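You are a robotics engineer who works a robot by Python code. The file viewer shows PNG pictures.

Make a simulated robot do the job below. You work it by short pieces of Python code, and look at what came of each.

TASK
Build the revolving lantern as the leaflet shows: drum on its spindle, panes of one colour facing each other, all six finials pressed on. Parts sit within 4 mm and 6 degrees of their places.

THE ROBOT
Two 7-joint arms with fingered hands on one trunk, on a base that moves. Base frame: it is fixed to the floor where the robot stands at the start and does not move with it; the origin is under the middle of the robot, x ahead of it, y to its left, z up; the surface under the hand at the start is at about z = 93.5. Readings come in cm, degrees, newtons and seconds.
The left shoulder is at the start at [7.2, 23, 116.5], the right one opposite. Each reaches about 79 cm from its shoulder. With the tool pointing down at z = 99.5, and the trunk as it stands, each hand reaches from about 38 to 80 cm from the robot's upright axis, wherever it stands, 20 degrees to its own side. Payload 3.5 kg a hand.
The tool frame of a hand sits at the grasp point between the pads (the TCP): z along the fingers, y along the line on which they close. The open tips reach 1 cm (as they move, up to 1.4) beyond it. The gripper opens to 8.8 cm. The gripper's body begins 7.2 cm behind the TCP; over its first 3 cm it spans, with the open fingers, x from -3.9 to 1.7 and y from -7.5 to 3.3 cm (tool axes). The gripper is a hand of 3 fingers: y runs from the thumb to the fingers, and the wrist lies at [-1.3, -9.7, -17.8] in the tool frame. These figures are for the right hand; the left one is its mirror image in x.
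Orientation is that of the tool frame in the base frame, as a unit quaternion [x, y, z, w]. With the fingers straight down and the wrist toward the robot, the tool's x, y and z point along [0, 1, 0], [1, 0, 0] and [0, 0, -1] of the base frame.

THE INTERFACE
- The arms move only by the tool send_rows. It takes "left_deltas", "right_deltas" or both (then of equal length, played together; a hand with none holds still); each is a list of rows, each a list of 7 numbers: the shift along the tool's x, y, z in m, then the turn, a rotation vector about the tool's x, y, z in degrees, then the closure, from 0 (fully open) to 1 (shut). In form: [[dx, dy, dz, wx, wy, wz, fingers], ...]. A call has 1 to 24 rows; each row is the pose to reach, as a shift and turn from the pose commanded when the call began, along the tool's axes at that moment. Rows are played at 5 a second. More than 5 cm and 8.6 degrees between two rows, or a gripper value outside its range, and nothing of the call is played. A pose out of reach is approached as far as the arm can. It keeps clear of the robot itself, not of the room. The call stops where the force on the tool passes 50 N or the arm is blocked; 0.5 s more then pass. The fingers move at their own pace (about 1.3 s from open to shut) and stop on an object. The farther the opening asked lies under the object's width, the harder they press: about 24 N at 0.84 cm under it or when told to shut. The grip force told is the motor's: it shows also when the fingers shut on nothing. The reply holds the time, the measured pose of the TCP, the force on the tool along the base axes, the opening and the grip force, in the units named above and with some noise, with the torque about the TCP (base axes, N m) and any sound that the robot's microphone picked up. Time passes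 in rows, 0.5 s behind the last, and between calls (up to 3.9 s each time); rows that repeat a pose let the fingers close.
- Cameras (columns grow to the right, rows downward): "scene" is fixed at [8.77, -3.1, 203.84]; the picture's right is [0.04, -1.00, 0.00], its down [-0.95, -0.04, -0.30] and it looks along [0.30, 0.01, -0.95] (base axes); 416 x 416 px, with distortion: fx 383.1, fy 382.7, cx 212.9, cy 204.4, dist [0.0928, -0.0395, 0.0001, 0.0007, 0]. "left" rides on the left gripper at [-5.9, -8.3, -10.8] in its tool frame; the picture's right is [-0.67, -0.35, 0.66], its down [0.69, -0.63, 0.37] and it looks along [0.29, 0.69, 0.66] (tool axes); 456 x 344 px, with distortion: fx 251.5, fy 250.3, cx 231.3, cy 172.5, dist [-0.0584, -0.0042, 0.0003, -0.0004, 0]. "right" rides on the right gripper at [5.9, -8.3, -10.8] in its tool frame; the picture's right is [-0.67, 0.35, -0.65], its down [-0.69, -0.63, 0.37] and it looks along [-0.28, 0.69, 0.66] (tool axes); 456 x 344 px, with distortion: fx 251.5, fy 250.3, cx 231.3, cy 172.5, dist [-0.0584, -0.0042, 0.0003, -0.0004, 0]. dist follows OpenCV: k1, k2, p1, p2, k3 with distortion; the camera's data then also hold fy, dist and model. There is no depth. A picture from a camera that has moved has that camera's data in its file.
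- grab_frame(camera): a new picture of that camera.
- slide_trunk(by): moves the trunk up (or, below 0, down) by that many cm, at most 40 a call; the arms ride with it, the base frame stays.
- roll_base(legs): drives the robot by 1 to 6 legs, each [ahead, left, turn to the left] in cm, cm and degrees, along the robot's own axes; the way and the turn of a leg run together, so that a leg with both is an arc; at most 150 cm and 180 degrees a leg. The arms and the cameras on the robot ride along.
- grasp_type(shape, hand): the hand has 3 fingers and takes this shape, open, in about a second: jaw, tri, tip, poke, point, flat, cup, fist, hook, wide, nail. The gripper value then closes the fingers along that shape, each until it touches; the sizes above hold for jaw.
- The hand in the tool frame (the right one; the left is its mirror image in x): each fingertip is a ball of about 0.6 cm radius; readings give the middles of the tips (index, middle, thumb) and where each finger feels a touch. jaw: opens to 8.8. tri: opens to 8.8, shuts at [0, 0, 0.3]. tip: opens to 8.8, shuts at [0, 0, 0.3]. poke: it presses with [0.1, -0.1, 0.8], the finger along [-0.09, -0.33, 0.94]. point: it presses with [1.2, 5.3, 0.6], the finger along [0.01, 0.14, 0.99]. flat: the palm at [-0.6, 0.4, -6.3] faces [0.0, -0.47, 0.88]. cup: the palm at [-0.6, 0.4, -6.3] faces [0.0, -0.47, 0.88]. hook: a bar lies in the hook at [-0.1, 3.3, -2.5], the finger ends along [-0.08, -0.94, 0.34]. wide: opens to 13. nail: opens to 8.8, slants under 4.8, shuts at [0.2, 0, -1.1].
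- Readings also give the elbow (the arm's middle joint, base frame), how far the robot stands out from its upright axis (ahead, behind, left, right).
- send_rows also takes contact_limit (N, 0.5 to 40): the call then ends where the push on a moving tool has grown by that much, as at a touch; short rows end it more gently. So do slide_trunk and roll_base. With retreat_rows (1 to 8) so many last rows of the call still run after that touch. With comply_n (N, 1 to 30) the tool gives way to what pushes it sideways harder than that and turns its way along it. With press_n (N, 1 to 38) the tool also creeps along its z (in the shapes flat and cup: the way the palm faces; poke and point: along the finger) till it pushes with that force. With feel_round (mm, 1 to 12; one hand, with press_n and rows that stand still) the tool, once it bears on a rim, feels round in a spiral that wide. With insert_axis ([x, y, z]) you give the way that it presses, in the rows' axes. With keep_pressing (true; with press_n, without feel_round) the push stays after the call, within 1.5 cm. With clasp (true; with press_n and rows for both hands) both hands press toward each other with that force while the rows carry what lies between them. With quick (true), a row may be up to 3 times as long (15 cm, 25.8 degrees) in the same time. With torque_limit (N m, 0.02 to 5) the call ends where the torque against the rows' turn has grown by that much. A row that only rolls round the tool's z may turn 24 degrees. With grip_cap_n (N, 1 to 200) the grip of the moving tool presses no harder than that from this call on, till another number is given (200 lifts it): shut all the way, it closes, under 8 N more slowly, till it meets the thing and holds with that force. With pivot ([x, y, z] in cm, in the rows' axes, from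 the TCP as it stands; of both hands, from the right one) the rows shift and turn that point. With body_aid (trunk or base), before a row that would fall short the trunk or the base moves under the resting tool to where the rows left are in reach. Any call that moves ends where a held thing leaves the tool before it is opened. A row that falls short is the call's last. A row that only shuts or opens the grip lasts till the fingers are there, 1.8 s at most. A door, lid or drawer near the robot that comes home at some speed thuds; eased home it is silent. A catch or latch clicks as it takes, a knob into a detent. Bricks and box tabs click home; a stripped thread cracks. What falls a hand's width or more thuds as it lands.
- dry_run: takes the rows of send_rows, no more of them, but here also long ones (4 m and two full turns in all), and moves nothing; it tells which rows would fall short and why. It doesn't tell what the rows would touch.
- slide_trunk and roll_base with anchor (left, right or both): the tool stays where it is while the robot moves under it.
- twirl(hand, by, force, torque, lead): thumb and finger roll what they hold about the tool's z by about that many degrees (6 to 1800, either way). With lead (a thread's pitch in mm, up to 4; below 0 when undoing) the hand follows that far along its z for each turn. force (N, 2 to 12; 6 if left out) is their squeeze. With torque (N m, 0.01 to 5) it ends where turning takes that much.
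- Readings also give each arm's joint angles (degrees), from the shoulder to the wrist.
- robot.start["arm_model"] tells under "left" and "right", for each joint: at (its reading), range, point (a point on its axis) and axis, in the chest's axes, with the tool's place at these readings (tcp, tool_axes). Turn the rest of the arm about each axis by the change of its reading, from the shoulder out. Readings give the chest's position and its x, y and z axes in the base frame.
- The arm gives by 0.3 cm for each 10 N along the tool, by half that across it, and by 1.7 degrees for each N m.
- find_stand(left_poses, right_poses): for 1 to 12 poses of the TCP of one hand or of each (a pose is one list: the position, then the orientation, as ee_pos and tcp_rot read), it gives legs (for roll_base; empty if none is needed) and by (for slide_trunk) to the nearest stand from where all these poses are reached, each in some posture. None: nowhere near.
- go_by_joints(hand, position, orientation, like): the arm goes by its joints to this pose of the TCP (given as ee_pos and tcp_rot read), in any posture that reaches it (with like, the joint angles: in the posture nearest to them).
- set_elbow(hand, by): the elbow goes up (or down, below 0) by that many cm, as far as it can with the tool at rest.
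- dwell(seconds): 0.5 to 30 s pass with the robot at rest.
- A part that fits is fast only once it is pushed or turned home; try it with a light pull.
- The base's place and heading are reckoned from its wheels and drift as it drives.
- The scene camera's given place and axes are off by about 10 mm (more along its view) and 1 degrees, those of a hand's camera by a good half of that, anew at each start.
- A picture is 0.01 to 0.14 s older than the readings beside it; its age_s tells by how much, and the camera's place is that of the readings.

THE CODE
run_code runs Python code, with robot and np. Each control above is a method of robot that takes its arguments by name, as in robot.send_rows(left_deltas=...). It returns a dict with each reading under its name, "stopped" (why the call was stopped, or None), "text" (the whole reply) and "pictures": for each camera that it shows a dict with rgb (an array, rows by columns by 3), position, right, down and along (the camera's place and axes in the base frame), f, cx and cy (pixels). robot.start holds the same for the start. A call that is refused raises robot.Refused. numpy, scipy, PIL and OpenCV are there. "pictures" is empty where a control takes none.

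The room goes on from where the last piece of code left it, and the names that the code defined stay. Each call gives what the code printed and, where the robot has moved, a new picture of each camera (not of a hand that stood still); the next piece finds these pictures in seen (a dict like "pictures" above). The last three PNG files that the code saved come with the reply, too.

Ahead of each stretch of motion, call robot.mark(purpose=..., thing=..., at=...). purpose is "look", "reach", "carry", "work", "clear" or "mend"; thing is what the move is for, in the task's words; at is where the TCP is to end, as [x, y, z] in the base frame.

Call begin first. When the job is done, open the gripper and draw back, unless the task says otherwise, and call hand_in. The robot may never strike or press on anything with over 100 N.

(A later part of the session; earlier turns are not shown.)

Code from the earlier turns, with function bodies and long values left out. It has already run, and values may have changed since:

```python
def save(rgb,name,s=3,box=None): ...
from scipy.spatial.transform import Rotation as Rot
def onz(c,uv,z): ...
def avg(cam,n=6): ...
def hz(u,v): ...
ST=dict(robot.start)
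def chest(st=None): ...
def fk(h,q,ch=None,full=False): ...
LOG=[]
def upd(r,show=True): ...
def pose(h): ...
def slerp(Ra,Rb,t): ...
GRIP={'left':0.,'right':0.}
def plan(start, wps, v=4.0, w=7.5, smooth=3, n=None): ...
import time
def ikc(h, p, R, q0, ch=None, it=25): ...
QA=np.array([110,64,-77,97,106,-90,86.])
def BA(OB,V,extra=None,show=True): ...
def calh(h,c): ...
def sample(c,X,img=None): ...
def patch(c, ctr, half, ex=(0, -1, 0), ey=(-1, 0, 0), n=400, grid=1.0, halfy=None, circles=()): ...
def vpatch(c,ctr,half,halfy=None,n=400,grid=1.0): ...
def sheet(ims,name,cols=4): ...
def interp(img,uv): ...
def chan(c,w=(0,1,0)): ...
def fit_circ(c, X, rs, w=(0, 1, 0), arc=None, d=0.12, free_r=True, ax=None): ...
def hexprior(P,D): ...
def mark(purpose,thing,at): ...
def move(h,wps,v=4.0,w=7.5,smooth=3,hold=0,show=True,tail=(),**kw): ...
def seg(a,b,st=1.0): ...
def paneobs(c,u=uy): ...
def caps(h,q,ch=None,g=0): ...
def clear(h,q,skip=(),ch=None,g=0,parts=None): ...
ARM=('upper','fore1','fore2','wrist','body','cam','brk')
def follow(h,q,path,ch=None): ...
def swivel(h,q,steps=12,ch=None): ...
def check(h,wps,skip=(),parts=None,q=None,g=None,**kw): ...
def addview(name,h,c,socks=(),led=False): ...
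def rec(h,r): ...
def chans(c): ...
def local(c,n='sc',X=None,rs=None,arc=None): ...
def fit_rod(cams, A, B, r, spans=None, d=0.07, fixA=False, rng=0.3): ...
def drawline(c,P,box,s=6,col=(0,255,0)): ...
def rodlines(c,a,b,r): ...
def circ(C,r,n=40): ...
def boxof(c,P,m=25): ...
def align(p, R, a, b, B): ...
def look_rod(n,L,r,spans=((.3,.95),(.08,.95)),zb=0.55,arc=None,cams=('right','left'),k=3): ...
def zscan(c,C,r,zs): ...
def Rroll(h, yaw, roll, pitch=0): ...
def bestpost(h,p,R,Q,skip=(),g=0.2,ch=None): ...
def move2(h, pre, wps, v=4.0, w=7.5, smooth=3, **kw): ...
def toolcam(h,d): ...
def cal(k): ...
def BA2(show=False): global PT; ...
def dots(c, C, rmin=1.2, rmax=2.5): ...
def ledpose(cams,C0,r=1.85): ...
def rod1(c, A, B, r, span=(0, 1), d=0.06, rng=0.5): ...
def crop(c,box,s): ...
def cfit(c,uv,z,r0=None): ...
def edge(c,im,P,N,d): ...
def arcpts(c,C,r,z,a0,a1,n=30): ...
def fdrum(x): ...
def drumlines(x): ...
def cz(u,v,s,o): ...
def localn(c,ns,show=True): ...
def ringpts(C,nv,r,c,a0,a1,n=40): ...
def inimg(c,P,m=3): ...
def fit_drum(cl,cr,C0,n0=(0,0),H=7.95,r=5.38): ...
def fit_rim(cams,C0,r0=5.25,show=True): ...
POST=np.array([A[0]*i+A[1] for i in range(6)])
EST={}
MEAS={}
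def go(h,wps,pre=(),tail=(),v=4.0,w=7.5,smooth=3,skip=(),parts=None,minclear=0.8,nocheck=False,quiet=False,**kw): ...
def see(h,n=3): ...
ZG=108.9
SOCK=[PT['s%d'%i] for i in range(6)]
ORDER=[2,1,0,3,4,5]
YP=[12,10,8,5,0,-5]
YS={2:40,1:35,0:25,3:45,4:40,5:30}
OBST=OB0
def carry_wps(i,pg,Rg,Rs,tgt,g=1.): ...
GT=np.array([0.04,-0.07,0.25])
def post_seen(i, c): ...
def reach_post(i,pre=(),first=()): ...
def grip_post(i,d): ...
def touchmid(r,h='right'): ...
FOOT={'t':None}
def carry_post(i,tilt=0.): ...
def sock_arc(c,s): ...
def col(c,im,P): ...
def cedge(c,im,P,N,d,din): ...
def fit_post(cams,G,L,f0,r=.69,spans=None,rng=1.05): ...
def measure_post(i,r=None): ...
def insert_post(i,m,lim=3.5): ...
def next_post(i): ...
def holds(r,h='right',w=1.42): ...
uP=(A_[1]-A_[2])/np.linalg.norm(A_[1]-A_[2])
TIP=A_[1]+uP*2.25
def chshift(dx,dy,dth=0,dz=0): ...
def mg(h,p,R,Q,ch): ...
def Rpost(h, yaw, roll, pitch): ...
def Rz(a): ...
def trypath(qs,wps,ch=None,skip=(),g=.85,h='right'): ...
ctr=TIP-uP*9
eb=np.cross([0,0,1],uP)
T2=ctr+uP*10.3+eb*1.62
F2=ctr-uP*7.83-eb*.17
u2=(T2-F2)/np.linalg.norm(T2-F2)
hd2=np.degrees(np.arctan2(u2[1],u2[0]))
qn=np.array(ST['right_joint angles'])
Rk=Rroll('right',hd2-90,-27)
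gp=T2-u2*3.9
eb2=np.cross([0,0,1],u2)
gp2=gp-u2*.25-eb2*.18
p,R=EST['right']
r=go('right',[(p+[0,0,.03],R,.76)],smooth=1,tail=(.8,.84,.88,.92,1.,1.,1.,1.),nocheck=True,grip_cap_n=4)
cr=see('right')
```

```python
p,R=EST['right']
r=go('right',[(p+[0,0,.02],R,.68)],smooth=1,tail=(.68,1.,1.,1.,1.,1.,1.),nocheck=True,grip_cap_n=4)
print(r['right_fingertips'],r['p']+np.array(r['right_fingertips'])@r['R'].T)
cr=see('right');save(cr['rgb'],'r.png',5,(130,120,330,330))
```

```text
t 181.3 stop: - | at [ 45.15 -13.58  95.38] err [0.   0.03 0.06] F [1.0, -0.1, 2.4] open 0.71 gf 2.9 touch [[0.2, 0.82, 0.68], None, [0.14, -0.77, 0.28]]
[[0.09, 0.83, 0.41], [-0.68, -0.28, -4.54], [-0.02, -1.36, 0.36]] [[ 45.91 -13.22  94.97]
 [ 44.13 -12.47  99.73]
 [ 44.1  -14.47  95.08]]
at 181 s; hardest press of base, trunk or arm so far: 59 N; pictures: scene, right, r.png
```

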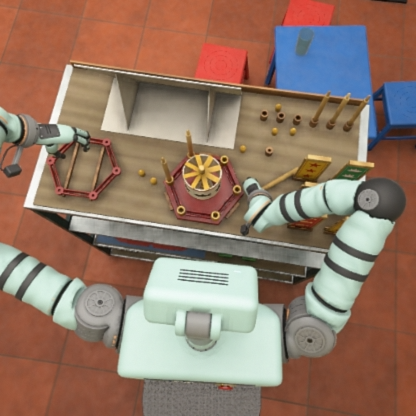

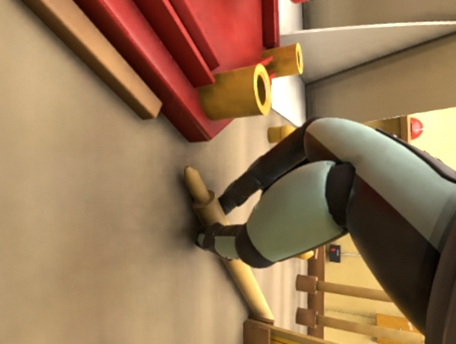

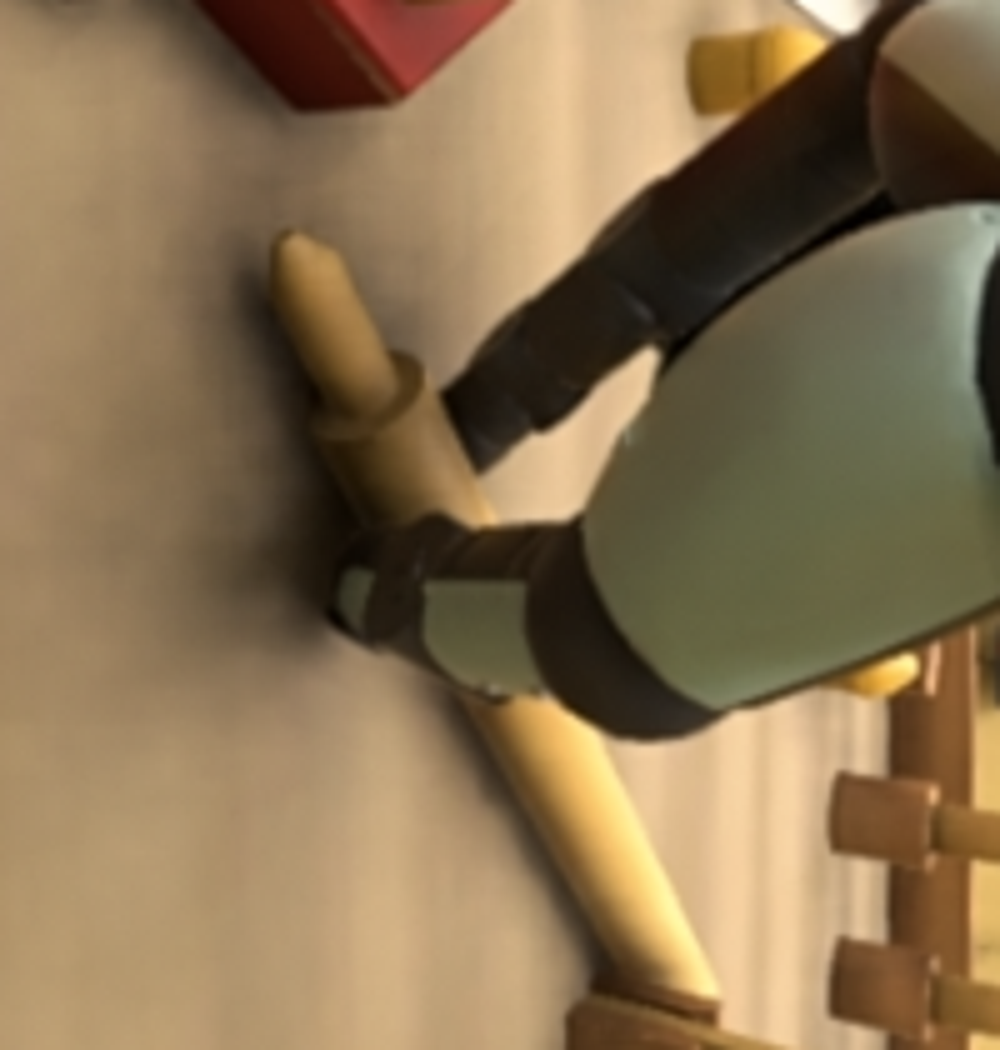

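```python
p,R=EST['right']
r=go('right',[(p+[0,0,2.5],R,1.,.5)],smooth=2,nocheck=True);print(r['right_fingertips'])
c0=see('right',2)
r=upd(robot.dwell(seconds=2));print(r.get('right_touch'),r['right_fingertips'],r['right_opening'],r['right_grip_force'],r.get('right_mean force'))
c1=see('right',2)
sheet([crop(c0,(170,140,290,330),6),crop(c1,(170,140,290,330),6)],'a.png')
```

```text
t 182.8 stop: - | at [ 44.98 -13.5   97.99] err [-0.17  0.1   0.15] F [-0.2, 0.1, -1.0] open 0.7 gf 2.8 touch [[0.18, 0.44, 0.4], None, [0.06, -0.88, 0.27]]
[[0.15, 0.88, 0.43], [-0.68, -0.28, -4.54], [0.12, -1.26, 0.26]]
[[0.1, 0.46, 0.45], None, [0.15, -0.81, 0.26]] [[0.15, 0.88, 0.43], [-0.68, -0.28, -4.54], [0.12, -1.26, 0.26]] 0.7 3.4 [0.1, 0.17, 0.03]
at 185 s; hardest press of base, trunk or arm so far: 59 N; pictures: scene, right, a.png
```

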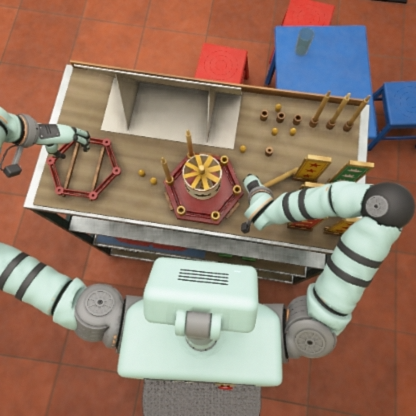

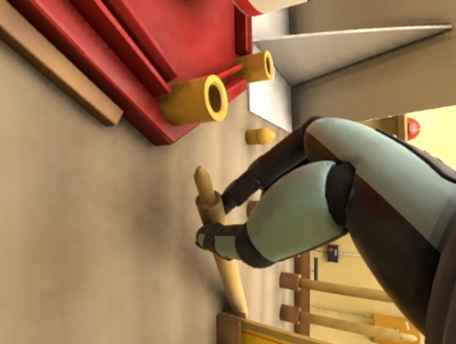

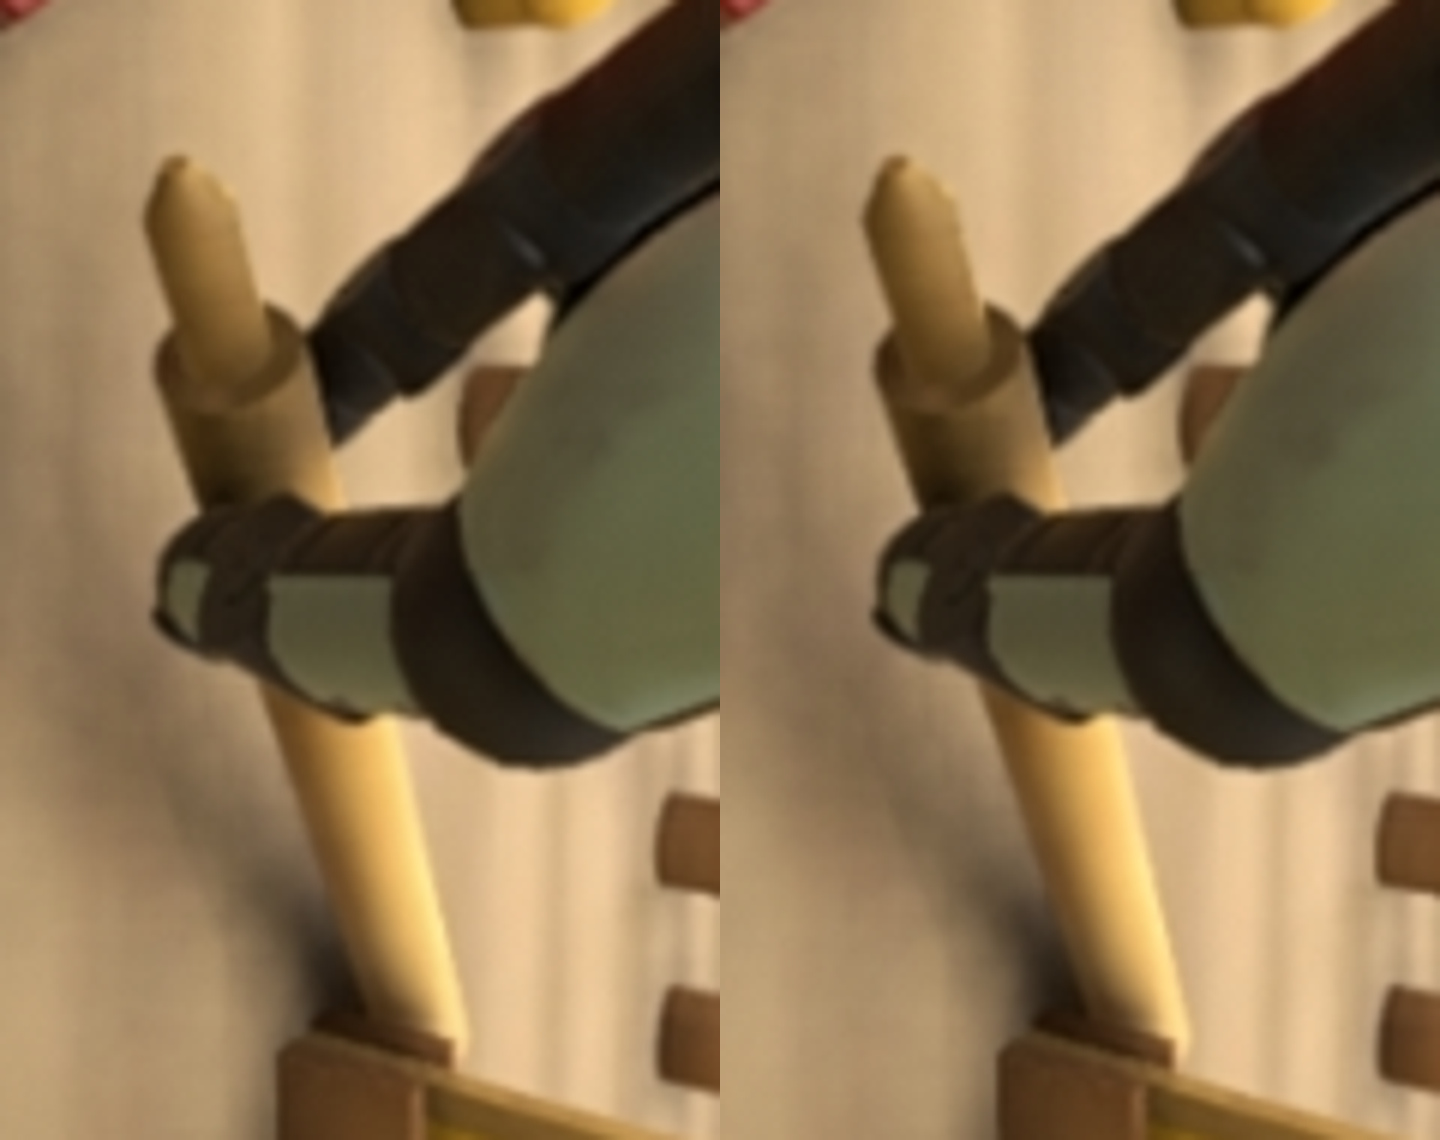

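```python
p,R=EST['right'];y0=hd2-90
W_=[(p+[1,0.2,2.5],Rroll('right',y0,-24),1.,.8),(p+[3,0.6,6.5],Rroll('right',y0-1,-12),1.,.9),(p+[4.3,1,10],Rroll('right',y0-3,4),1.,.9),(p+[5,1.2,11.7],Rroll('right',28,10),1.,.7),(p+[5.3,1.5,14],Rroll('right',27,10),1.,.9)]
r=go('right',W_,w=4,smooth=3,minclear=1.5);print(r['right_fingertips'])
cr=see('right',2);save(cr['rgb'],'r.png',3)
```

```text
plan 20 rows, clear (np.float64(2.6), 'fing', 's5') margin 10 dq 6
 t 186.7 stop: stopped in row 8 (right hand): the held thing left the tool; the commanded  | at [ 46.81 -13.22 101.57] err [ -3.57  -1.16 -10.33] F [-0.2, 0.0, 0.4] open 0.0 gf 2.9 touch None
  | stopped in row 8 (right hand): the held thing left the tool; the commanded pose is now the measured one
[[0.13, 0.22, 0.32], [-0.75, -0.34, -4.05], [-0.01, -0.66, 0.37]]
at 187 s; hardest press of base, trunk or arm so far: 59 N; pictures: scene, right, r.png
```

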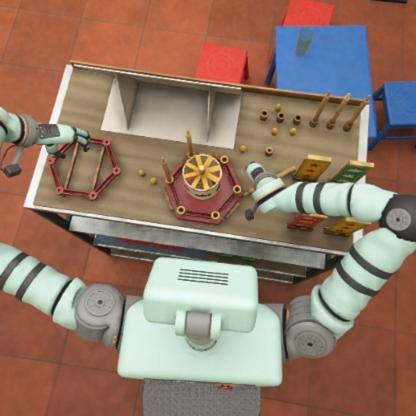

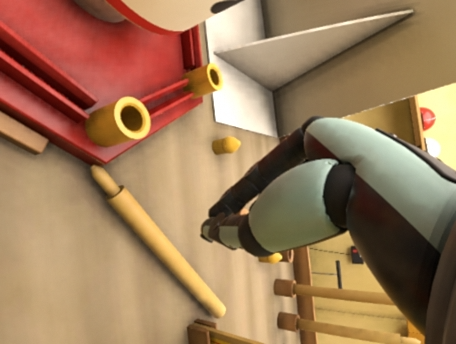

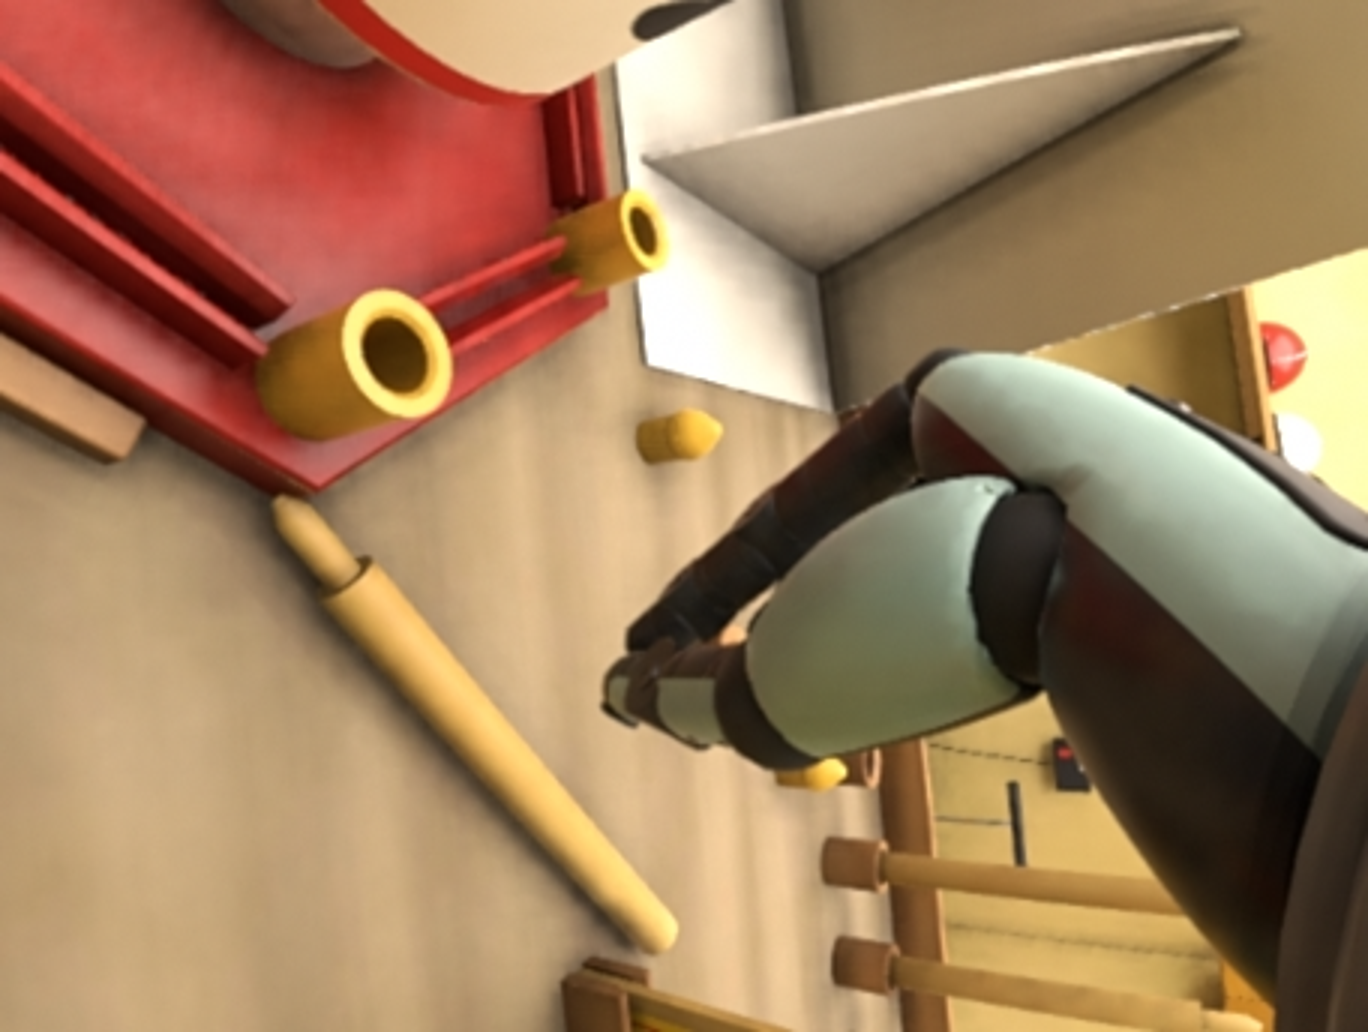

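```python
cr=see('right');Sc=cal('S');Sc['rgb']=avg('scene',4)['rgb']
A_=onz(cr,[hz(279,497),hz(348,577),hz(655,925)],95.16);print(A_)
T2=A_[0];u2=(A_[1]-A_[2])/np.linalg.norm(A_[1]-A_[2]);hd2=np.degrees(np.arctan2(u2[1],u2[0]));print(hd2,np.linalg.norm(A_[0]-A_[2]))
_caps=caps
def caps(h,q,ch=None,g=0):
    d=_caps(h,q,ch,g)
    for k,r_ in (('fore2',4.7),('wrist',4.7)): d[k]=(d[k][0],d[k][1],r_)
    return d
t0=time.time()
for dist,roll in ((4.2,-15),(4.2,-10),(6,-15),(8,-15),(9.5,-20)):
    Rk=Rroll('right',hd2-90,roll);gp=T2-u2*dist;gp[2]=95.5
    b=bestpost('right',gp,Rk,QA,g=.65);print(dist,roll,b[0],b[1].round(),b[2],b[3],clear('right',b[1],parts=ARM))
Rk=Rroll('right',hd2-90,-15);_,Rv=align(np.zeros(3),Rk,u2,np.zeros(3),np.zeros(3))
for s in (0,3,4,5):
    for th in range(-90,75,15):
        Rf=Rz(th)@Rv
        for Q in (QA,np.array([133,54,-117,130,138,22,40.])):
            b=bestpost('right',SOCK[s]+[0,0,15.25-4.2+1.2],Rf,Q,g=.85)
            if b and b[0]>1: print(s,th,b[0],b[1].round(),b[2],b[3],fk('right',b[1],full=True)[2][3].round());break
print(time.time()-t0)
```

```text
[[ 43.59  -8.97  95.16]
 [ 44.8  -10.84  95.16]
 [ 53.1  -23.88  95.16]]
122.4729394645849 17.68436544732738
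4.2 -15 1.0 [ 135.   54. -133.  131.   57.  -48.  103.] (np.float64(1.0), 'fore2', 'R1') 13 (np.float64(1.0), 'fore2', 'R1')
4.2 -10 0.1 [ 132.   58. -131.  130.   57.  -44.   98.] (np.float64(0.1), 'fore2', 'R1') 14 (np.float64(0.1), 'fore2', 'R1')
6 -15 -0.1 [ 133.   57. -133.  129.   57.  -47.   98.] (np.float64(-0.1), 'fore2', 'R1') 14 (np.float64(-0.1), 'fore2', 'R1')
8 -15 -0.9 [ 132.   61. -133.  128.   57.  -45.   93.] (np.float64(-0.9), 'fore2', 'R1') 14 (np.float64(-0.9), 'fore2', 'R1')
9.5 -20 -1.0 [ 132.   59. -134.  128.   55.  -49.   94.] (np.float64(-1.0), 'fore2', 'R1') 13 (np.float64(-1.0), 'fore2', 'R1')
0 -60 1.2 [ 143.   48. -139.  129.  159.   66.   32.] (np.float64(3.1), 'thumb', 'drum') 5 [ 29. -30. 137.]
0 -45 1.1 [ 139.   55. -140.  123.  139.   48.   46.] (np.float64(1.1), 'fore2', 'G1') 7 [ 28. -34. 135.]
3 -75 2.0 [  43.  -13.  -55.  134.    5. -136.  160.] (np.float64(2.0), 'fore1', 'edge') 10 [ 22. -12.  90.]
3 -15 1.5 [ 149.   38. -140.  133.  116.   60.   60.] (np.float64(1.5), 'body', 'drum') 7 [ 28. -25. 139.]
21.630929946899414
at 187 s; hardest press of base, trunk or arm so far: 59 N; pictures: none, as the robot has not moved
```

```python
from PIL import Image
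for cam in ['scene','left','right']:
    c=avg(cam,3)
    im=Image.fromarray(np.clip(c['rgb'],0,255).astype(np.uint8)); im=im.resize((im.width*2,im.height*2),Image.LANCZOS); im.save(cam+'.png')
```

```text
at 187 s; hardest press of base, trunk or arm so far: 59 N; pictures: scene.png, left.png, right.png
```

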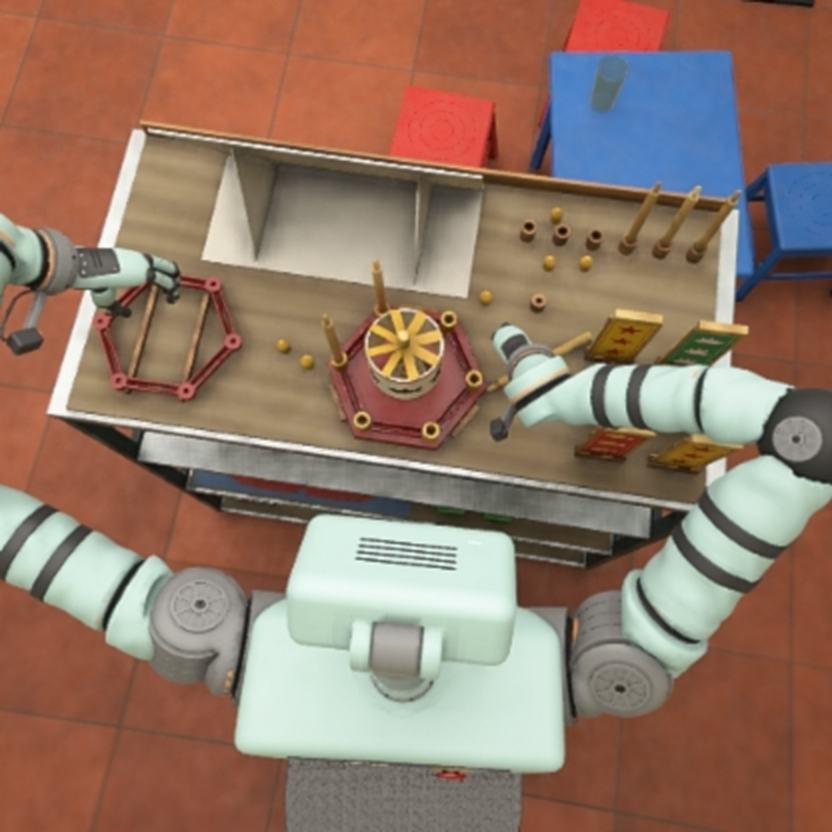

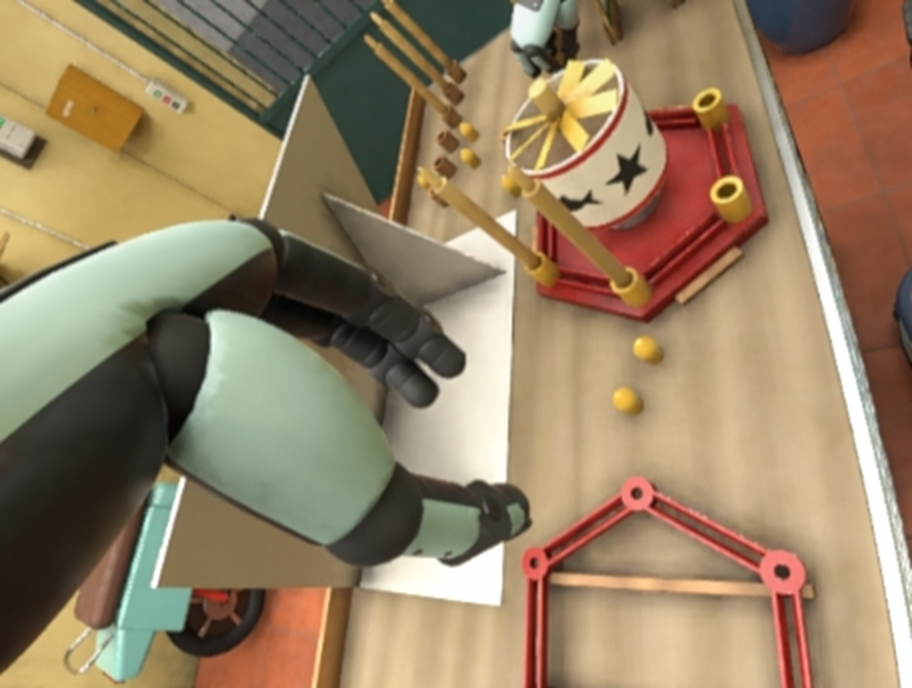

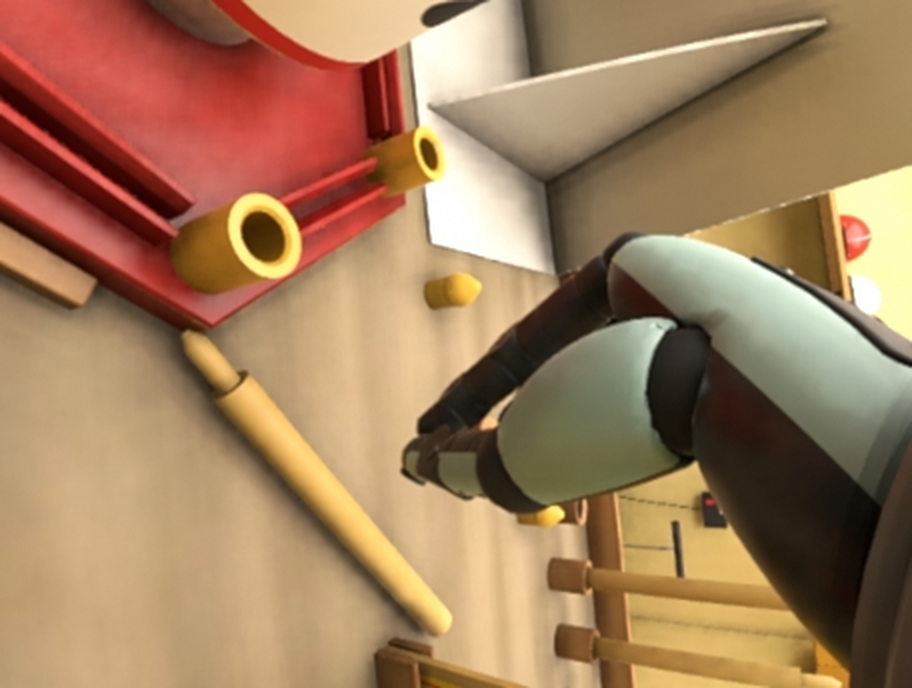

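```python
print(list(LOG[-1].keys()))
print(chest())
for i,r in enumerate(LOG):
    if r['time']>95:
        print(i,r['time'],np.round(r['right_ee_pos'],1) if 'right_ee_pos' in r else '', 'op',r.get('right_opening'),'gf',r.get('right_grip_force'),'tips',r.get('right_fingertips'),'touch',r.get('right_touch'),(r['stopped'] or '')[:40])
print(GT,ZG,FOOT,ORDER,YP,YS)
```

```text
['stopped', 'text', 'time', 'left_ee_pos', 'left_tcp_rot', 'left_force', 'left_ft_torque', 'left_opening', 'left_grip_force', 'left_shape', 'left_fingertips', 'left_joint angles', 'left_elbow', 'right_ee_pos', 'right_tcp_rot', 'right_force', 'right_ft_torque', 'right_opening', 'right_grip_force', 'right_shape', 'right_fingertips', 'right_joint angles', 'right_elbow', "right joints allow a turn about the tool's z of", 'trunk travel left (down, up)', 'robot x, y, heading', 'stands out', 'chest position', 'chest axes', 'hardest press of base, trunk or arm so far', 'stops so far', 'stopped in row 8 (right hand)']
(array([  1.79,   0.03, 113.99]), array([[ 0.99,  0.  ,  0.15],
       [-0.  ,  1.  ,  0.  ],
       [-0.15, -0.  ,  0.99]]))
28 97.4 [ 52.3 -27.2 127.7] op 4.3 gf 0.1 tips [[0.05, 2.71, 0.31], [-0.66, -0.4, -3.82], [-0.07, -2.74, 0.22]] touch None 
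29 103.3 [ 52.2 -27.2 127.8] op 4.3 gf 0.0 tips [[0.05, 2.71, 0.31], [-0.66, -0.4, -3.82], [-0.07, -2.74, 0.22]] touch None 
30 106.8 [ 52.2 -27.2 127.8] op 4.3 gf 0.0 tips [[0.05, 2.71, 0.31], [-0.66, -0.4, -3.82], [-0.07, -2.74, 0.22]] touch None 
31 110.4 [ 52.2 -27.2 127.8] op 4.3 gf 0.2 tips [[0.05, 2.71, 0.31], [-0.66, -0.4, -3.82], [-0.07, -2.74, 0.22]] touch None stopped in row 16 (left hand): the force
32 111.5 [ 52.2 -27.2 127.8] op 4.3 gf 0.0 tips [[0.05, 2.71, 0.31], [-0.66, -0.4, -3.82], [-0.07, -2.74, 0.22]] touch None stopped in row 3 (left hand): the force 
33 117.5 [ 52.3 -27.1 127.8] op 4.3 gf 0.0 tips [[0.05, 2.71, 0.31], [-0.66, -0.4, -3.82], [-0.07, -2.74, 0.22]] touch None 
34 121.0 [ 70.  -14.6 109.2] op 3.31 gf 0.0 tips [[0.01, 2.18, 0.31], [-0.76, -0.24, -4.07], [0.01, -2.36, 0.26]] touch None 
35 123.3 [ 69.9 -14.6 109.1] op 1.12 gf 10.1 tips [[0.07, 0.97, 0.33], [-0.69, -0.27, -4.39], [0.06, -1.14, 0.22]] touch [[0.11, 0.68, 0.27], None, [-0.04, -0.73, 0.2]] 
36 127.6 [ 46.   13.  114.3] op 1.13 gf 10.1 tips [[0.0, 1.03, 0.33], [-0.66, -0.13, -4.92], [0.06, -1.14, 0.22]] touch [[0.17, 0.64, 0.31], None, [0.03, -0.73, 0.11]] 
37 128.7 [ 46.1  12.9 113.8] op 1.13 gf 10.2 tips [[0.0, 1.03, 0.33], [-0.66, -0.13, -4.92], [0.06, -1.14, 0.22]] touch [[0.11, 0.74, 0.31], None, [0.0, -0.7, 0.13]] 
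38 131.5 [ 46.   12.8 110.6] op 1.11 gf 9.7 tips [[0.0, 1.03, 0.33], [-0.66, -0.13, -4.92], [0.06, -1.14, 0.22]] touch [[0.06, 0.79, 0.33], None, [0.09, -0.74, 0.2]] stopped in row 12 (right hand): the forc
39 138.1 [ 69.6 -19.7 109.1] op 3.22 gf 0.2 tips [[0.01, 2.09, 0.33], [-0.75, -0.37, -3.99], [0.07, -2.35, 0.23]] touch None 
40 139.8 [ 69.4 -19.9 109.1] op 1.04 gf 9.6 tips [[0.11, 0.87, 0.3], [-0.73, -0.26, -4.47], [0.03, -1.2, 0.21]] touch [[0.14, 0.64, 0.26], None, [0.06, -0.84, 0.17]] 
41 143.6 [ 54.    7.2 114.2] op 1.04 gf 10.1 tips [[0.11, 0.87, 0.3], [-0.69, -0.17, -4.89], [0.03, -1.2, 0.21]] touch [[0.14, 0.54, 0.24], None, [-0.05, -0.84, 0.17]] 
42 146.8 [ 54.3   7.1 110.7] op 1.05 gf 9.7 tips [[0.11, 0.87, 0.3], [-0.69, -0.17, -4.89], [0.03, -1.2, 0.21]] touch [[0.14, 0.64, 0.28], None, [-0.06, -0.75, 0.23]] stopped in row 13 (right hand): the forc
43 152.8 [ 69.  -25.1 108.8] op 3.24 gf 0.0 tips [[0.0, 2.18, 0.31], [-0.71, -0.34, -4.05], [0.05, -2.28, 0.33]] touch None 
44 155.2 [ 69. -25. 109.] op 1.58 gf 9.9 tips [[0.11, 0.97, 0.2], [-0.67, -0.15, -4.99], [0.04, -1.12, 0.1]] touch [[0.08, 0.76, 0.13], None, [-0.02, -0.76, 0.03]] 
45 157.7 [ 57.9 -16.1 116.2] op 0.0 gf 1.2 tips [[0.07, 0.73, 0.33], [-0.69, -0.3, -4.13], [-0.05, -0.73, 0.29]] touch None stopped in row 11 (right hand): the held
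46 159.1 [ 57.9 -15.9 116.1] op 8.12 gf 0.0 tips [[0.35, 4.59, 0.37], [-0.86, 4.37, 0.43], [-0.01, -4.66, 0.15]] touch None 
47 160.6 [ 46.8 -14.3 107.6] op 8.8 gf 0.0 tips [[0.46, 4.84, 0.18], [-0.86, 4.95, 0.3], [0.02, -4.99, 0.13]] touch None 
48 162.9 [ 46.6 -14.2  99.1] op 3.89 gf 0.1 tips [[0.47, 2.5, 0.25], [-0.9, 2.57, 0.36], [-0.02, -2.57, 0.24]] touch None 
49 165.4 [ 46.7 -14.1  95.6] op 3.27 gf 0.0 tips [[0.47, 2.17, 0.35], [-0.92, 2.18, 0.3], [-0.02, -2.33, 0.17]] touch [[0.76, 2.16, 1.01], None, None] stopped in row 7 (right hand): the force
50 167.6 [ 46.7 -14.   95.6] op 1.48 gf 10.4 tips [[0.5, 1.16, 0.36], [-0.88, 1.03, 0.19], [0.01, -0.84, 0.07]] touch [[0.58, 0.98, 0.39], [-0.73, 0.77, 0.68], [0.14, -0.52, 0.21]] 
51 169.4 [ 47.5 -13.8 100.8] op 1.43 gf 10.5 tips [[0.62, 1.2, 0.34], [-0.92, 0.99, 0.21], [0.01, -0.84, 0.07]] touch [[0.54, 0.85, 0.29], None, [0.26, -0.36, 0.22]] 
52 171.4 [ 47.5 -13.8 100.8] op 0.48 gf 0.2 tips [[0.49, 0.65, 0.34], [-0.93, 0.8, 0.28], [0.05, -0.54, 0.08]] touch None 
53 172.3 [ 47.5 -13.8 100.8] op 7.89 gf 0.0 tips [[0.13, 4.58, 0.27], [-0.82, -0.16, -3.86], [0.0, -4.87, 0.26]] touch None 
54 173.4 [ 47.5 -13.9 100.7] op 8.28 gf 0.1 tips [[0.02, 4.87, 0.18], [-0.65, -0.28, -3.88], [-0.04, -5.02, 0.08]] touch None 
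55 175.1 [ 44.8 -13.4  97.2] op 3.33 gf 0.2 tips [[0.11, 1.86, 0.35], [-0.74, -0.35, -4.08], [0.04, -2.21, 0.24]] touch None 
56 177.1 [ 45.  -13.5  95.4] op 2.78 gf 0.0 tips [[-0.01, 1.98, 0.35], [-0.69, -0.31, -3.89], [-0.01, -1.97, 0.25]] touch [None, None, [0.24, -2.33, 0.92]] stopped in row 7 (right hand): the force
57 178.1 [ 45.  -13.5  95.4] op 2.15 gf 2.9 tips [[0.1, 1.32, 0.28], [-0.7, -0.3, -4.37], [-0.03, -1.44, 0.16]] touch None stopped in row 2 (right hand): the held 
58 181.3 [ 45.  -13.6  95.6] op 0.71 gf 2.9 tips [[0.09, 0.83, 0.41], [-0.68, -0.28, -4.54], [-0.02, -1.36, 0.36]] touch [[0.2, 0.82, 0.68], None, [0.14, -0.77, 0.28]] 
59 182.8 [ 45.  -13.6  98.1] op 0.7 gf 2.8 tips [[0.15, 0.88, 0.43], [-0.68, -0.28, -4.54], [0.12, -1.26, 0.26]] touch [[0.18, 0.44, 0.4], None, [0.06, -0.88, 0.27]] 
60 184.8 [ 45.  -13.6  98.1] op 0.7 gf 3.4 tips [[0.15, 0.88, 0.43], [-0.68, -0.28, -4.54], [0.12, -1.26, 0.26]] touch [[0.1, 0.46, 0.45], None, [0.15, -0.81, 0.26]] 
61 186.7 [ 46.6 -13.2 101.6] op 0.0 gf 2.9 tips [[0.13, 0.22, 0.32], [-0.75, -0.34, -4.05], [-0.01, -0.66, 0.37]] touch None stopped in row 8 (right hand): the held 
[ 0.04 -0.07  0.25] 108.9 {'t': array([ 0.17,  0.03, -0.99]), 'L': np.float64(14.085588595484197)} [2, 1, 0, 3, 4, 5] [12, 10, 8, 5, 0, -5] {2: 40, 1: 35, 0: 25, 3: 45, 4: 40, 5: 30}
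at 187 s; hardest press of base, trunk or arm so far: 59 N; pictures: none, as the robot has not moved
```

```python
import time
print(OBST.keys(), ARM, T2,u2,hd2, QA)
OB0=dict(OBST)
OBs=dict(OBST)
for s in (0,3,4): OBs['q%d'%s]=seg(SOCK[s],SOCK[s]+[0,0,15.3])
for k in ('p4','p5','p6'): OBs.pop(k,None)
OBST.clear();OBST.update(OBs)
u2=np.array([np.cos(np.radians(hd2)),np.sin(np.radians(hd2)),0])
def pickpose(d,roll):
    R=Rroll('right',hd2-90,roll);G=np.array(T2)-d*u2;return G-R@np.array([-.1,0,.3]),R
def standpose(d,roll,head,s,h=0.):
    R=Rroll('right',hd2-90,roll);Q=Rot.from_rotvec(np.cross(u2,[0,0,1.])*np.pi/2).as_matrix()
    R=Rot.from_euler('z',head-hd2,degrees=True).as_matrix()@Q@R;G=SOCK[s]+[0,0,15.2-d+h];return G-R@np.array([-.1,0,.3]),R
t0=time.time();qn=np.array(ST['right_joint angles'])
for dx,dy in [(0,0),(-8,0),(-8,8),(-15,0),(-15,8),(-15,16),(-8,16),(-22,8)]:
    ch=chshift(dx,dy)
    o=[]
    for d,roll in [(4.2,-12),(5.5,-12)]:
        b=bestpost('right',*pickpose(d,roll),qn,g=.8,ch=ch,skip=('base',));o.append(None if b is None else (b[0],b[2],b[3],b[1].round().tolist()))
    print(dx,dy,'pick',o)
print(time.time()-t0)
```

```text
dict_keys(['Y1', 'G1', 'R1', 'Y2', 'R2', 'G2', 'p4', 'p5', 'p6', 'stand', 'spindle', 's0', 's1', 's2', 's3', 's4', 's5', 'hs', 'drum', 'q2', 'q1', 'base', 'edge']) ('upper', 'fore1', 'fore2', 'wrist', 'body', 'cam', 'brk') [43.59 -8.97 95.16] [-0.54  0.84  0.  ] 122.4729394645849 [110.  64. -77.  97. 106. -90.  86.]
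0 0 pick [(np.float64(1.1), (np.float64(1.1), 'fore2', 'R1'), 7, [140.0, 50.0, -140.0, 130.0, 50.0, -39.0, 109.0]), (np.float64(0.5), (np.float64(0.5), 'fore2', 'R1'), 2, [142.0, 49.0, -145.0, 129.0, 44.0, -34.0, 113.0])]
-8 0 pick [(np.float64(1.1), (np.float64(1.1), 'fore2', 'R1'), 6, [136.0, 46.0, -141.0, 112.0, 59.0, -26.0, 91.0]), (np.float64(0.5), (np.float64(0.5), 'fore2', 'R1'), 2, [137.0, 44.0, -145.0, 110.0, 55.0, -21.0, 93.0])]
-8 8 pick [(np.float64(0.9), (np.float64(0.9), 'fore2', 'R1'), 6, [132.0, 62.0, -141.0, 114.0, 62.0, -25.0, 73.0]), (np.float64(0.2), (np.float64(0.2), 'fore2', 'R1'), 2, [134.0, 60.0, -145.0, 112.0, 60.0, -21.0, 73.0])]
-15 0 pick [(np.float64(1.1), (np.float64(1.1), 'fore2', 'R1'), 9, [129.0, 42.0, -138.0, 93.0, 85.0, -21.0, 59.0]), (np.float64(0.5), (np.float64(0.5), 'fore2', 'R1'), 2, [132.0, 39.0, -145.0, 92.0, 90.0, -13.0, 54.0])]
-15 8 pick [(np.float64(1.2), (np.float64(1.2), 'fore2', 'R1'), 10, [126.0, 55.0, -137.0, 95.0, 89.0, -20.0, 43.0]), (np.float64(0.5), (np.float64(0.5), 'fore2', 'R1'), 2, [129.0, 51.0, -145.0, 93.0, 99.0, -12.0, 33.0])]
-15 16 pick [(np.float64(1.6), (np.float64(1.6), 'fore2', 'R1'), 7, [125.0, 64.0, -140.0, 93.0, 108.0, -16.0, 13.0]), (np.float64(0.6), (np.float64(0.6), 'fore2', 'R1'), 4, [125.0, 63.0, -143.0, 90.0, 121.0, -15.0, 0.0])]
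-8 16 pick [(np.float64(0.9), (np.float64(0.9), 'fore2', 'R1'), 11, [126.0, 77.0, -136.0, 111.0, 76.0, -25.0, 43.0]), (np.float64(0.2), (np.float64(0.2), 'fore2', 'R1'), 2, [131.0, 74.0, -145.0, 109.0, 78.0, -18.0, 40.0])]
-22 8 pick [(np.float64(1.6), (np.float64(1.6), 'fore2', 'R1'), 10, [120.0, 45.0, -137.0, 73.0, 134.0, -20.0, 1.0]), (np.float64(0.7), (np.float64(0.7), 'fore2', 'R1'), 3, [121.0, 42.0, -144.0, 70.0, 154.0, -19.0, -17.0])]
4.195586681365967
at 187 s; hardest press of base, trunk or arm so far: 59 N; pictures: none, as the robot has not moved
```

```python
t0=time.time()
for dx,dy in [(0,0),(-8,0),(-8,8),(-15,0),(-15,8),(-22,8)]:
    ch=chshift(dx,dy)
    b=bestpost('right',*pickpose(4.2,-15),qn,g=.8,ch=ch,skip=('base',));qs=b[1]
    print(dx,dy,'pick',b[0],b[3])
    for s in (5,4):
      for head in (30,45,60,75):
        p0,R0=pickpose(4.2,-15);p1,R1=standpose(4.2,-15,head,s,3.8);p2,R2=standpose(4.2,-15,head,s,0)
        mid=np.array([44,-12,110.])
        wps=[(p0+[0,0,3],R0,.85),(p0+[-1,1,10],slerp(R0,R1,.2),.85),(p1+[0,-2,2],slerp(R0,R1,.8),.85),(p1,R1,.85),(p2,R2,.85)]
        r=trypath(qs,wps,ch,skip=('q%d'%s,'s%d'%s,'base'))
        if r['err']<.15 and r['mg']>2: print('   s',s,head,r)
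print(time.time()-t0)
```

```text
0 0 pick 1.7 7
-8 0 pick 1.6 6
-8 8 pick 1.5 7
-15 0 pick 1.8 10
   s 5 75 {'err': np.float64(0.01), 'mg': 5, 'dq': 9, 'cl': (np.float64(-1.1), 'wrist', 'R1'), 'q': array([ 133.,   57., -142.,  111.,  129.,   42.,   57.]), 'n': 17}
-15 8 pick 1.8 11
   s 5 75 {'err': np.float64(0.01), 'mg': 11, 'dq': 11, 'cl': (np.float64(-1.1), 'wrist', 'R1'), 'q': array([ 105.,   81., -106.,  111.,  136.,   16.,   40.]), 'n': 17}
-22 8 pick 2.3 11
   s 5 60 {'err': np.float64(0.0), 'mg': 11, 'dq': 8, 'cl': (np.float64(2.8), 'wrist', 'R1'), 'q': array([ 125.,   63., -133.,  102.,  147.,   36.,   42.]), 'n': 18}
   s 4 75 {'err': np.float64(0.0), 'mg': 13, 'dq': 8, 'cl': (np.float64(3.0), 'fing2', 'drum'), 'q': array([ 120.,   71., -122.,  115.,  140.,   31.,   38.]), 'n': 17}
29.247475624084473
at 187 s; hardest press of base, trunk or arm so far: 59 N; pictures: none, as the robot has not moved
```

```python
OBST.clear();OBST.update(OB0)
ORDER=[2,1,5,0,3,4]
GT=np.array([-.12,-.05,.25])
Rg=Rroll('right',YP[3],10);pg=np.r_[POST[3,:2],ZG-.25]-Rg@GT
p,R=EST['right']
first=[(p+[0,1,6],R,.3),(np.array([52,-13,116.]),slerp(R,Rg,.45),.45),(np.array([60,-23,119.]),slerp(R,Rg,.85),.55)]
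check('right',first+[(pg+[-1.5,0,7.5],Rg,.55),(pg+[0,0,4.5],Rg,.6,2.),(pg,Rg,.64,1.5)],g=0.,skip=('p4',))
```

```text
check right rows 17 ikerr 0.01 margin 14 dq 11 clear (np.float64(1.8), 'body', 'p5') q [ 117.   63. -114.   60.  142.  -54.   23.] elbow [ 31. -39. 128.]
at 187 s; hardest press of base, trunk or arm so far: 59 N; pictures: none, as the robot has not moved
```

```python
mark('reach','post',pg)
r=upd(robot.grasp_type(shape='jaw',hand='right'));GRIP['right']=0.;print(r['right_opening'],r['right_ee_pos'],r.get('right_touch'))
d=reach_post(3,first=first)
print(ST['right_joint angles'],ST['right_fingertips'])
```

```text
8.12 [46.63, -13.27, 101.62] None
plan 17 rows, clear (np.float64(1.8), 'body', 'p5') margin 19 dq 11
 t 192.0 stop: - | at [ 68.13 -29.93 108.93] err [-0.21  0.06  0.01] F [-0.3, -0.2, 0.7] open 3.31 gf 0.0 touch None
  post sideways [-0.04 -0.05] depth 0.07 scores 9.9 6.0 -> offset [0.07 0.01]
  post from pinch [ 0.28 -0.06] in tool [-0.08  0.28 -0.01]
[115.7, 65.1, -109.0, 62.9, 136.2, -55.0, 27.1] [[0.52, 2.2, 0.3], [-0.9, 2.27, 0.29], [-0.04, -2.31, 0.35]]
at 192 s; hardest press of base, trunk or arm so far: 59 N; pictures: scene, right, a.png
```

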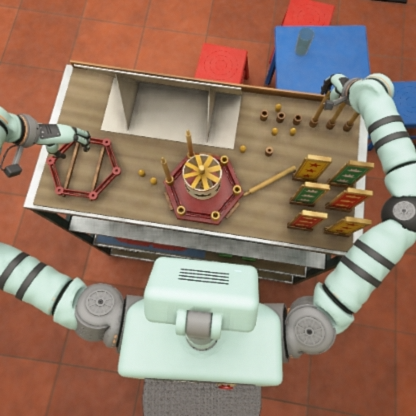

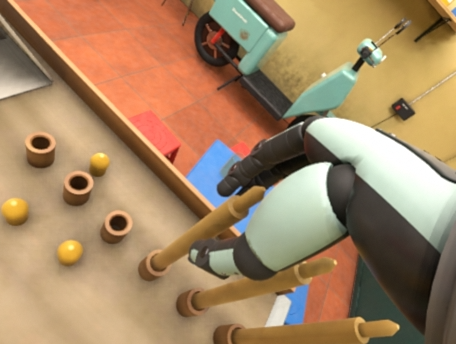

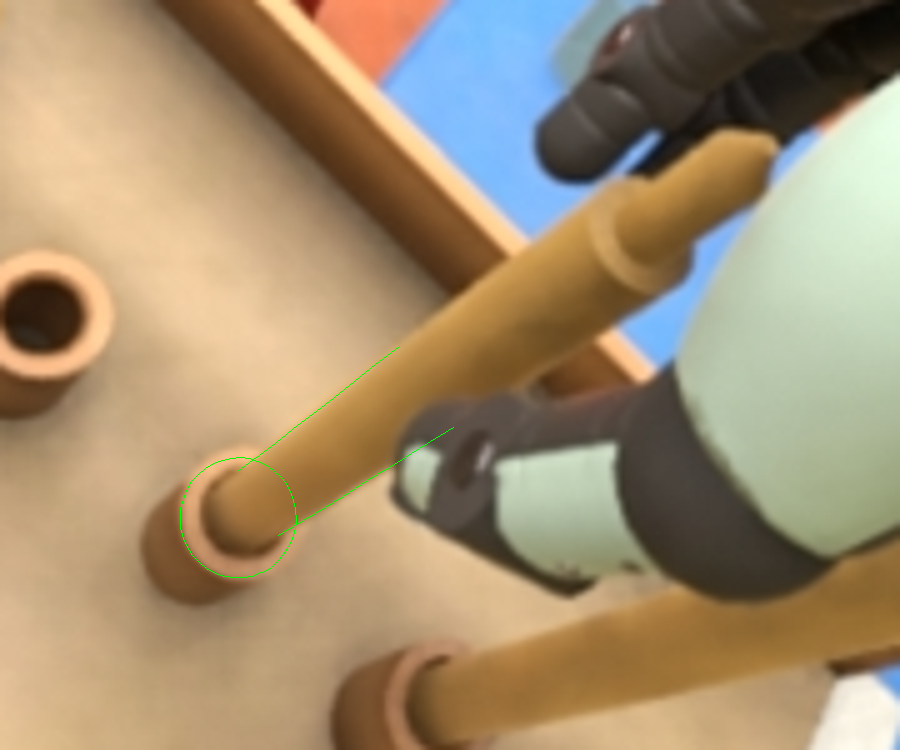

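```python
def grip_post(i,d,cap=8):
    p,R=EST['right'];dd=d if np.linalg.norm(d)>.1 else d*0
    r=go('right',[(p+dd,R,.76)],smooth=1,tail=(.86,1.,1.,1.),nocheck=True,grip_cap_n=cap)
    print('  tips',r['right_fingertips']);return r
r=grip_post(3,d)
```

```text
t 194.4 stop: - | at [ 68.22 -30.08 108.9 ] err [-0.33 -0.06 -0.02] F [-0.3, 0.4, 0.7] open 0.57 gf 7.1 touch [[0.42, 0.72, 0.21], None, [0.13, -0.74, 0.33]]
  tips [[0.47, 1.05, 0.3], [-0.93, 0.35, 0.44], [0.03, -1.22, 0.28]]
at 194 s; hardest press of base, trunk or arm so far: 59 N; pictures: scene, right
```

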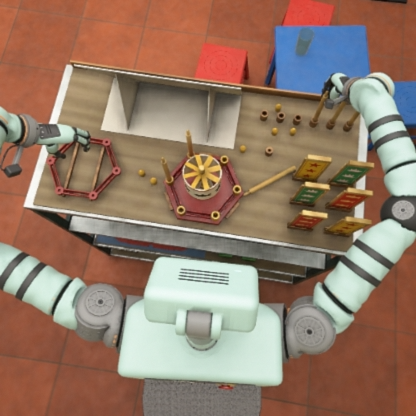

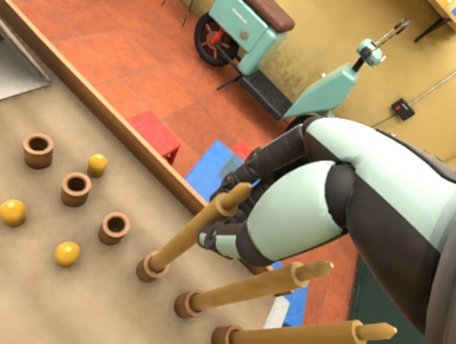

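```python
p,R=EST['right'];mark('reach','post',p+R[:,0]*.45)
sh=R[:,0]*[1,1,0]*.45
r=go('right',[(p+sh,R,.72)],pre=(.72,),smooth=1,tail=(.76,.86,1.,1.,1.),nocheck=True,grip_cap_n=8)
print(r['right_fingertips'])
```

```text
t 198.0 stop: - | at [ 68.32 -29.5  109.06] err [-0.09  0.11  0.14] F [0.0, 0.1, 0.1] open 0.18 gf 0.0 touch None
[[0.49, 0.02, 0.32], [-0.85, 0.93, 0.35], [-0.09, -0.81, 0.21]]
at 198 s; hardest press of base, trunk or arm so far: 59 N; pictures: scene, right
```

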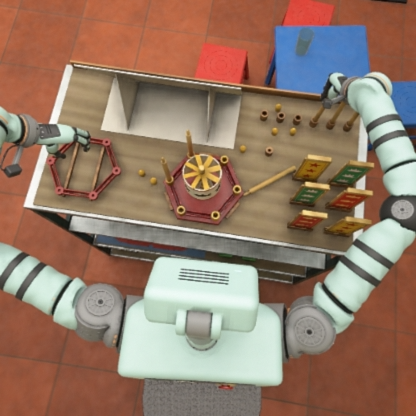

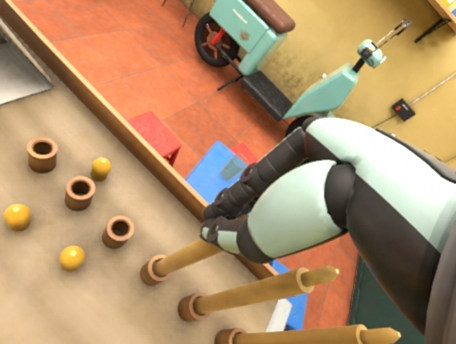

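```python
c=see('right',4);save(c['rgb'],'a.png',4,(120,150,420,344))
cs=avg('scene',4);save(cs['rgb'],'b.png',8,(290,60,400,150))
print(LOG[-1]['text'])
```

```text
time: 198.0
left_ee_pos: [43.1, 31.94, 122.08]
left_tcp_rot: [0.97, 0.242, 0.002, 0.001]
left_force: [0.1, -0.4, 0.6]
left_mean force: [0.03, 0.04, -0.02]
left_ft_torque: [0.01, -0.03, 0.02]
left_opening: 3.87
left_grip_force: 0.0
left_shape: jaw
left_fingertips: [[-0.56, 2.55, 0.29], [0.86, 2.5, 0.42], [0.02, -2.7, 0.19]]
left_joint angles: [75.4, 88.4, -21.0, 94.3, 161.8, -118.1, 17.9]
left_elbow: [19.76, 50.35, 121.15]
right_ee_pos: [68.27, -29.55, 109.08]
right_tcp_rot: [0.674, 0.734, 0.061, -0.063]
right_force: [0.0, 0.1, 0.1]
right_mean force: [-0.25, 0.21, -0.06]
right_ft_torque: [-0.04, 0.03, -0.02]
right_opening: 0.18
right_grip_force: 0.0
right_shape: jaw
right_fingertips: [[0.49, 0.02, 0.32], [-0.85, 0.93, 0.35], [-0.09, -0.81, 0.21]]
right_joint angles: [115.8, 64.4, -108.7, 62.3, 136.2, -55.3, 27.6]
right_elbow: [30.13, -40.13, 127.21]
right joints allow a turn about the tool's z of: [80.0, -40.0]
trunk travel left (down, up): [-21.7, 23.7]
robot x, y, heading: [0.1, 0.14, -0.1]
stands out: [72.7, 23.0, 57.2, 47.2]
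chest position: [1.99, 0.02, 113.98]
chest axes: [[0.9883, -0.0001, -0.1526], [0.0, 1.0, -0.0004], [0.1526, 0.0004, 0.9883]]
hardest press of base, trunk or arm so far: 59 N
stops so far: 1
at 198 s; hardest press of base, trunk or arm so far: 59 N; pictures: a.png, b.png
```

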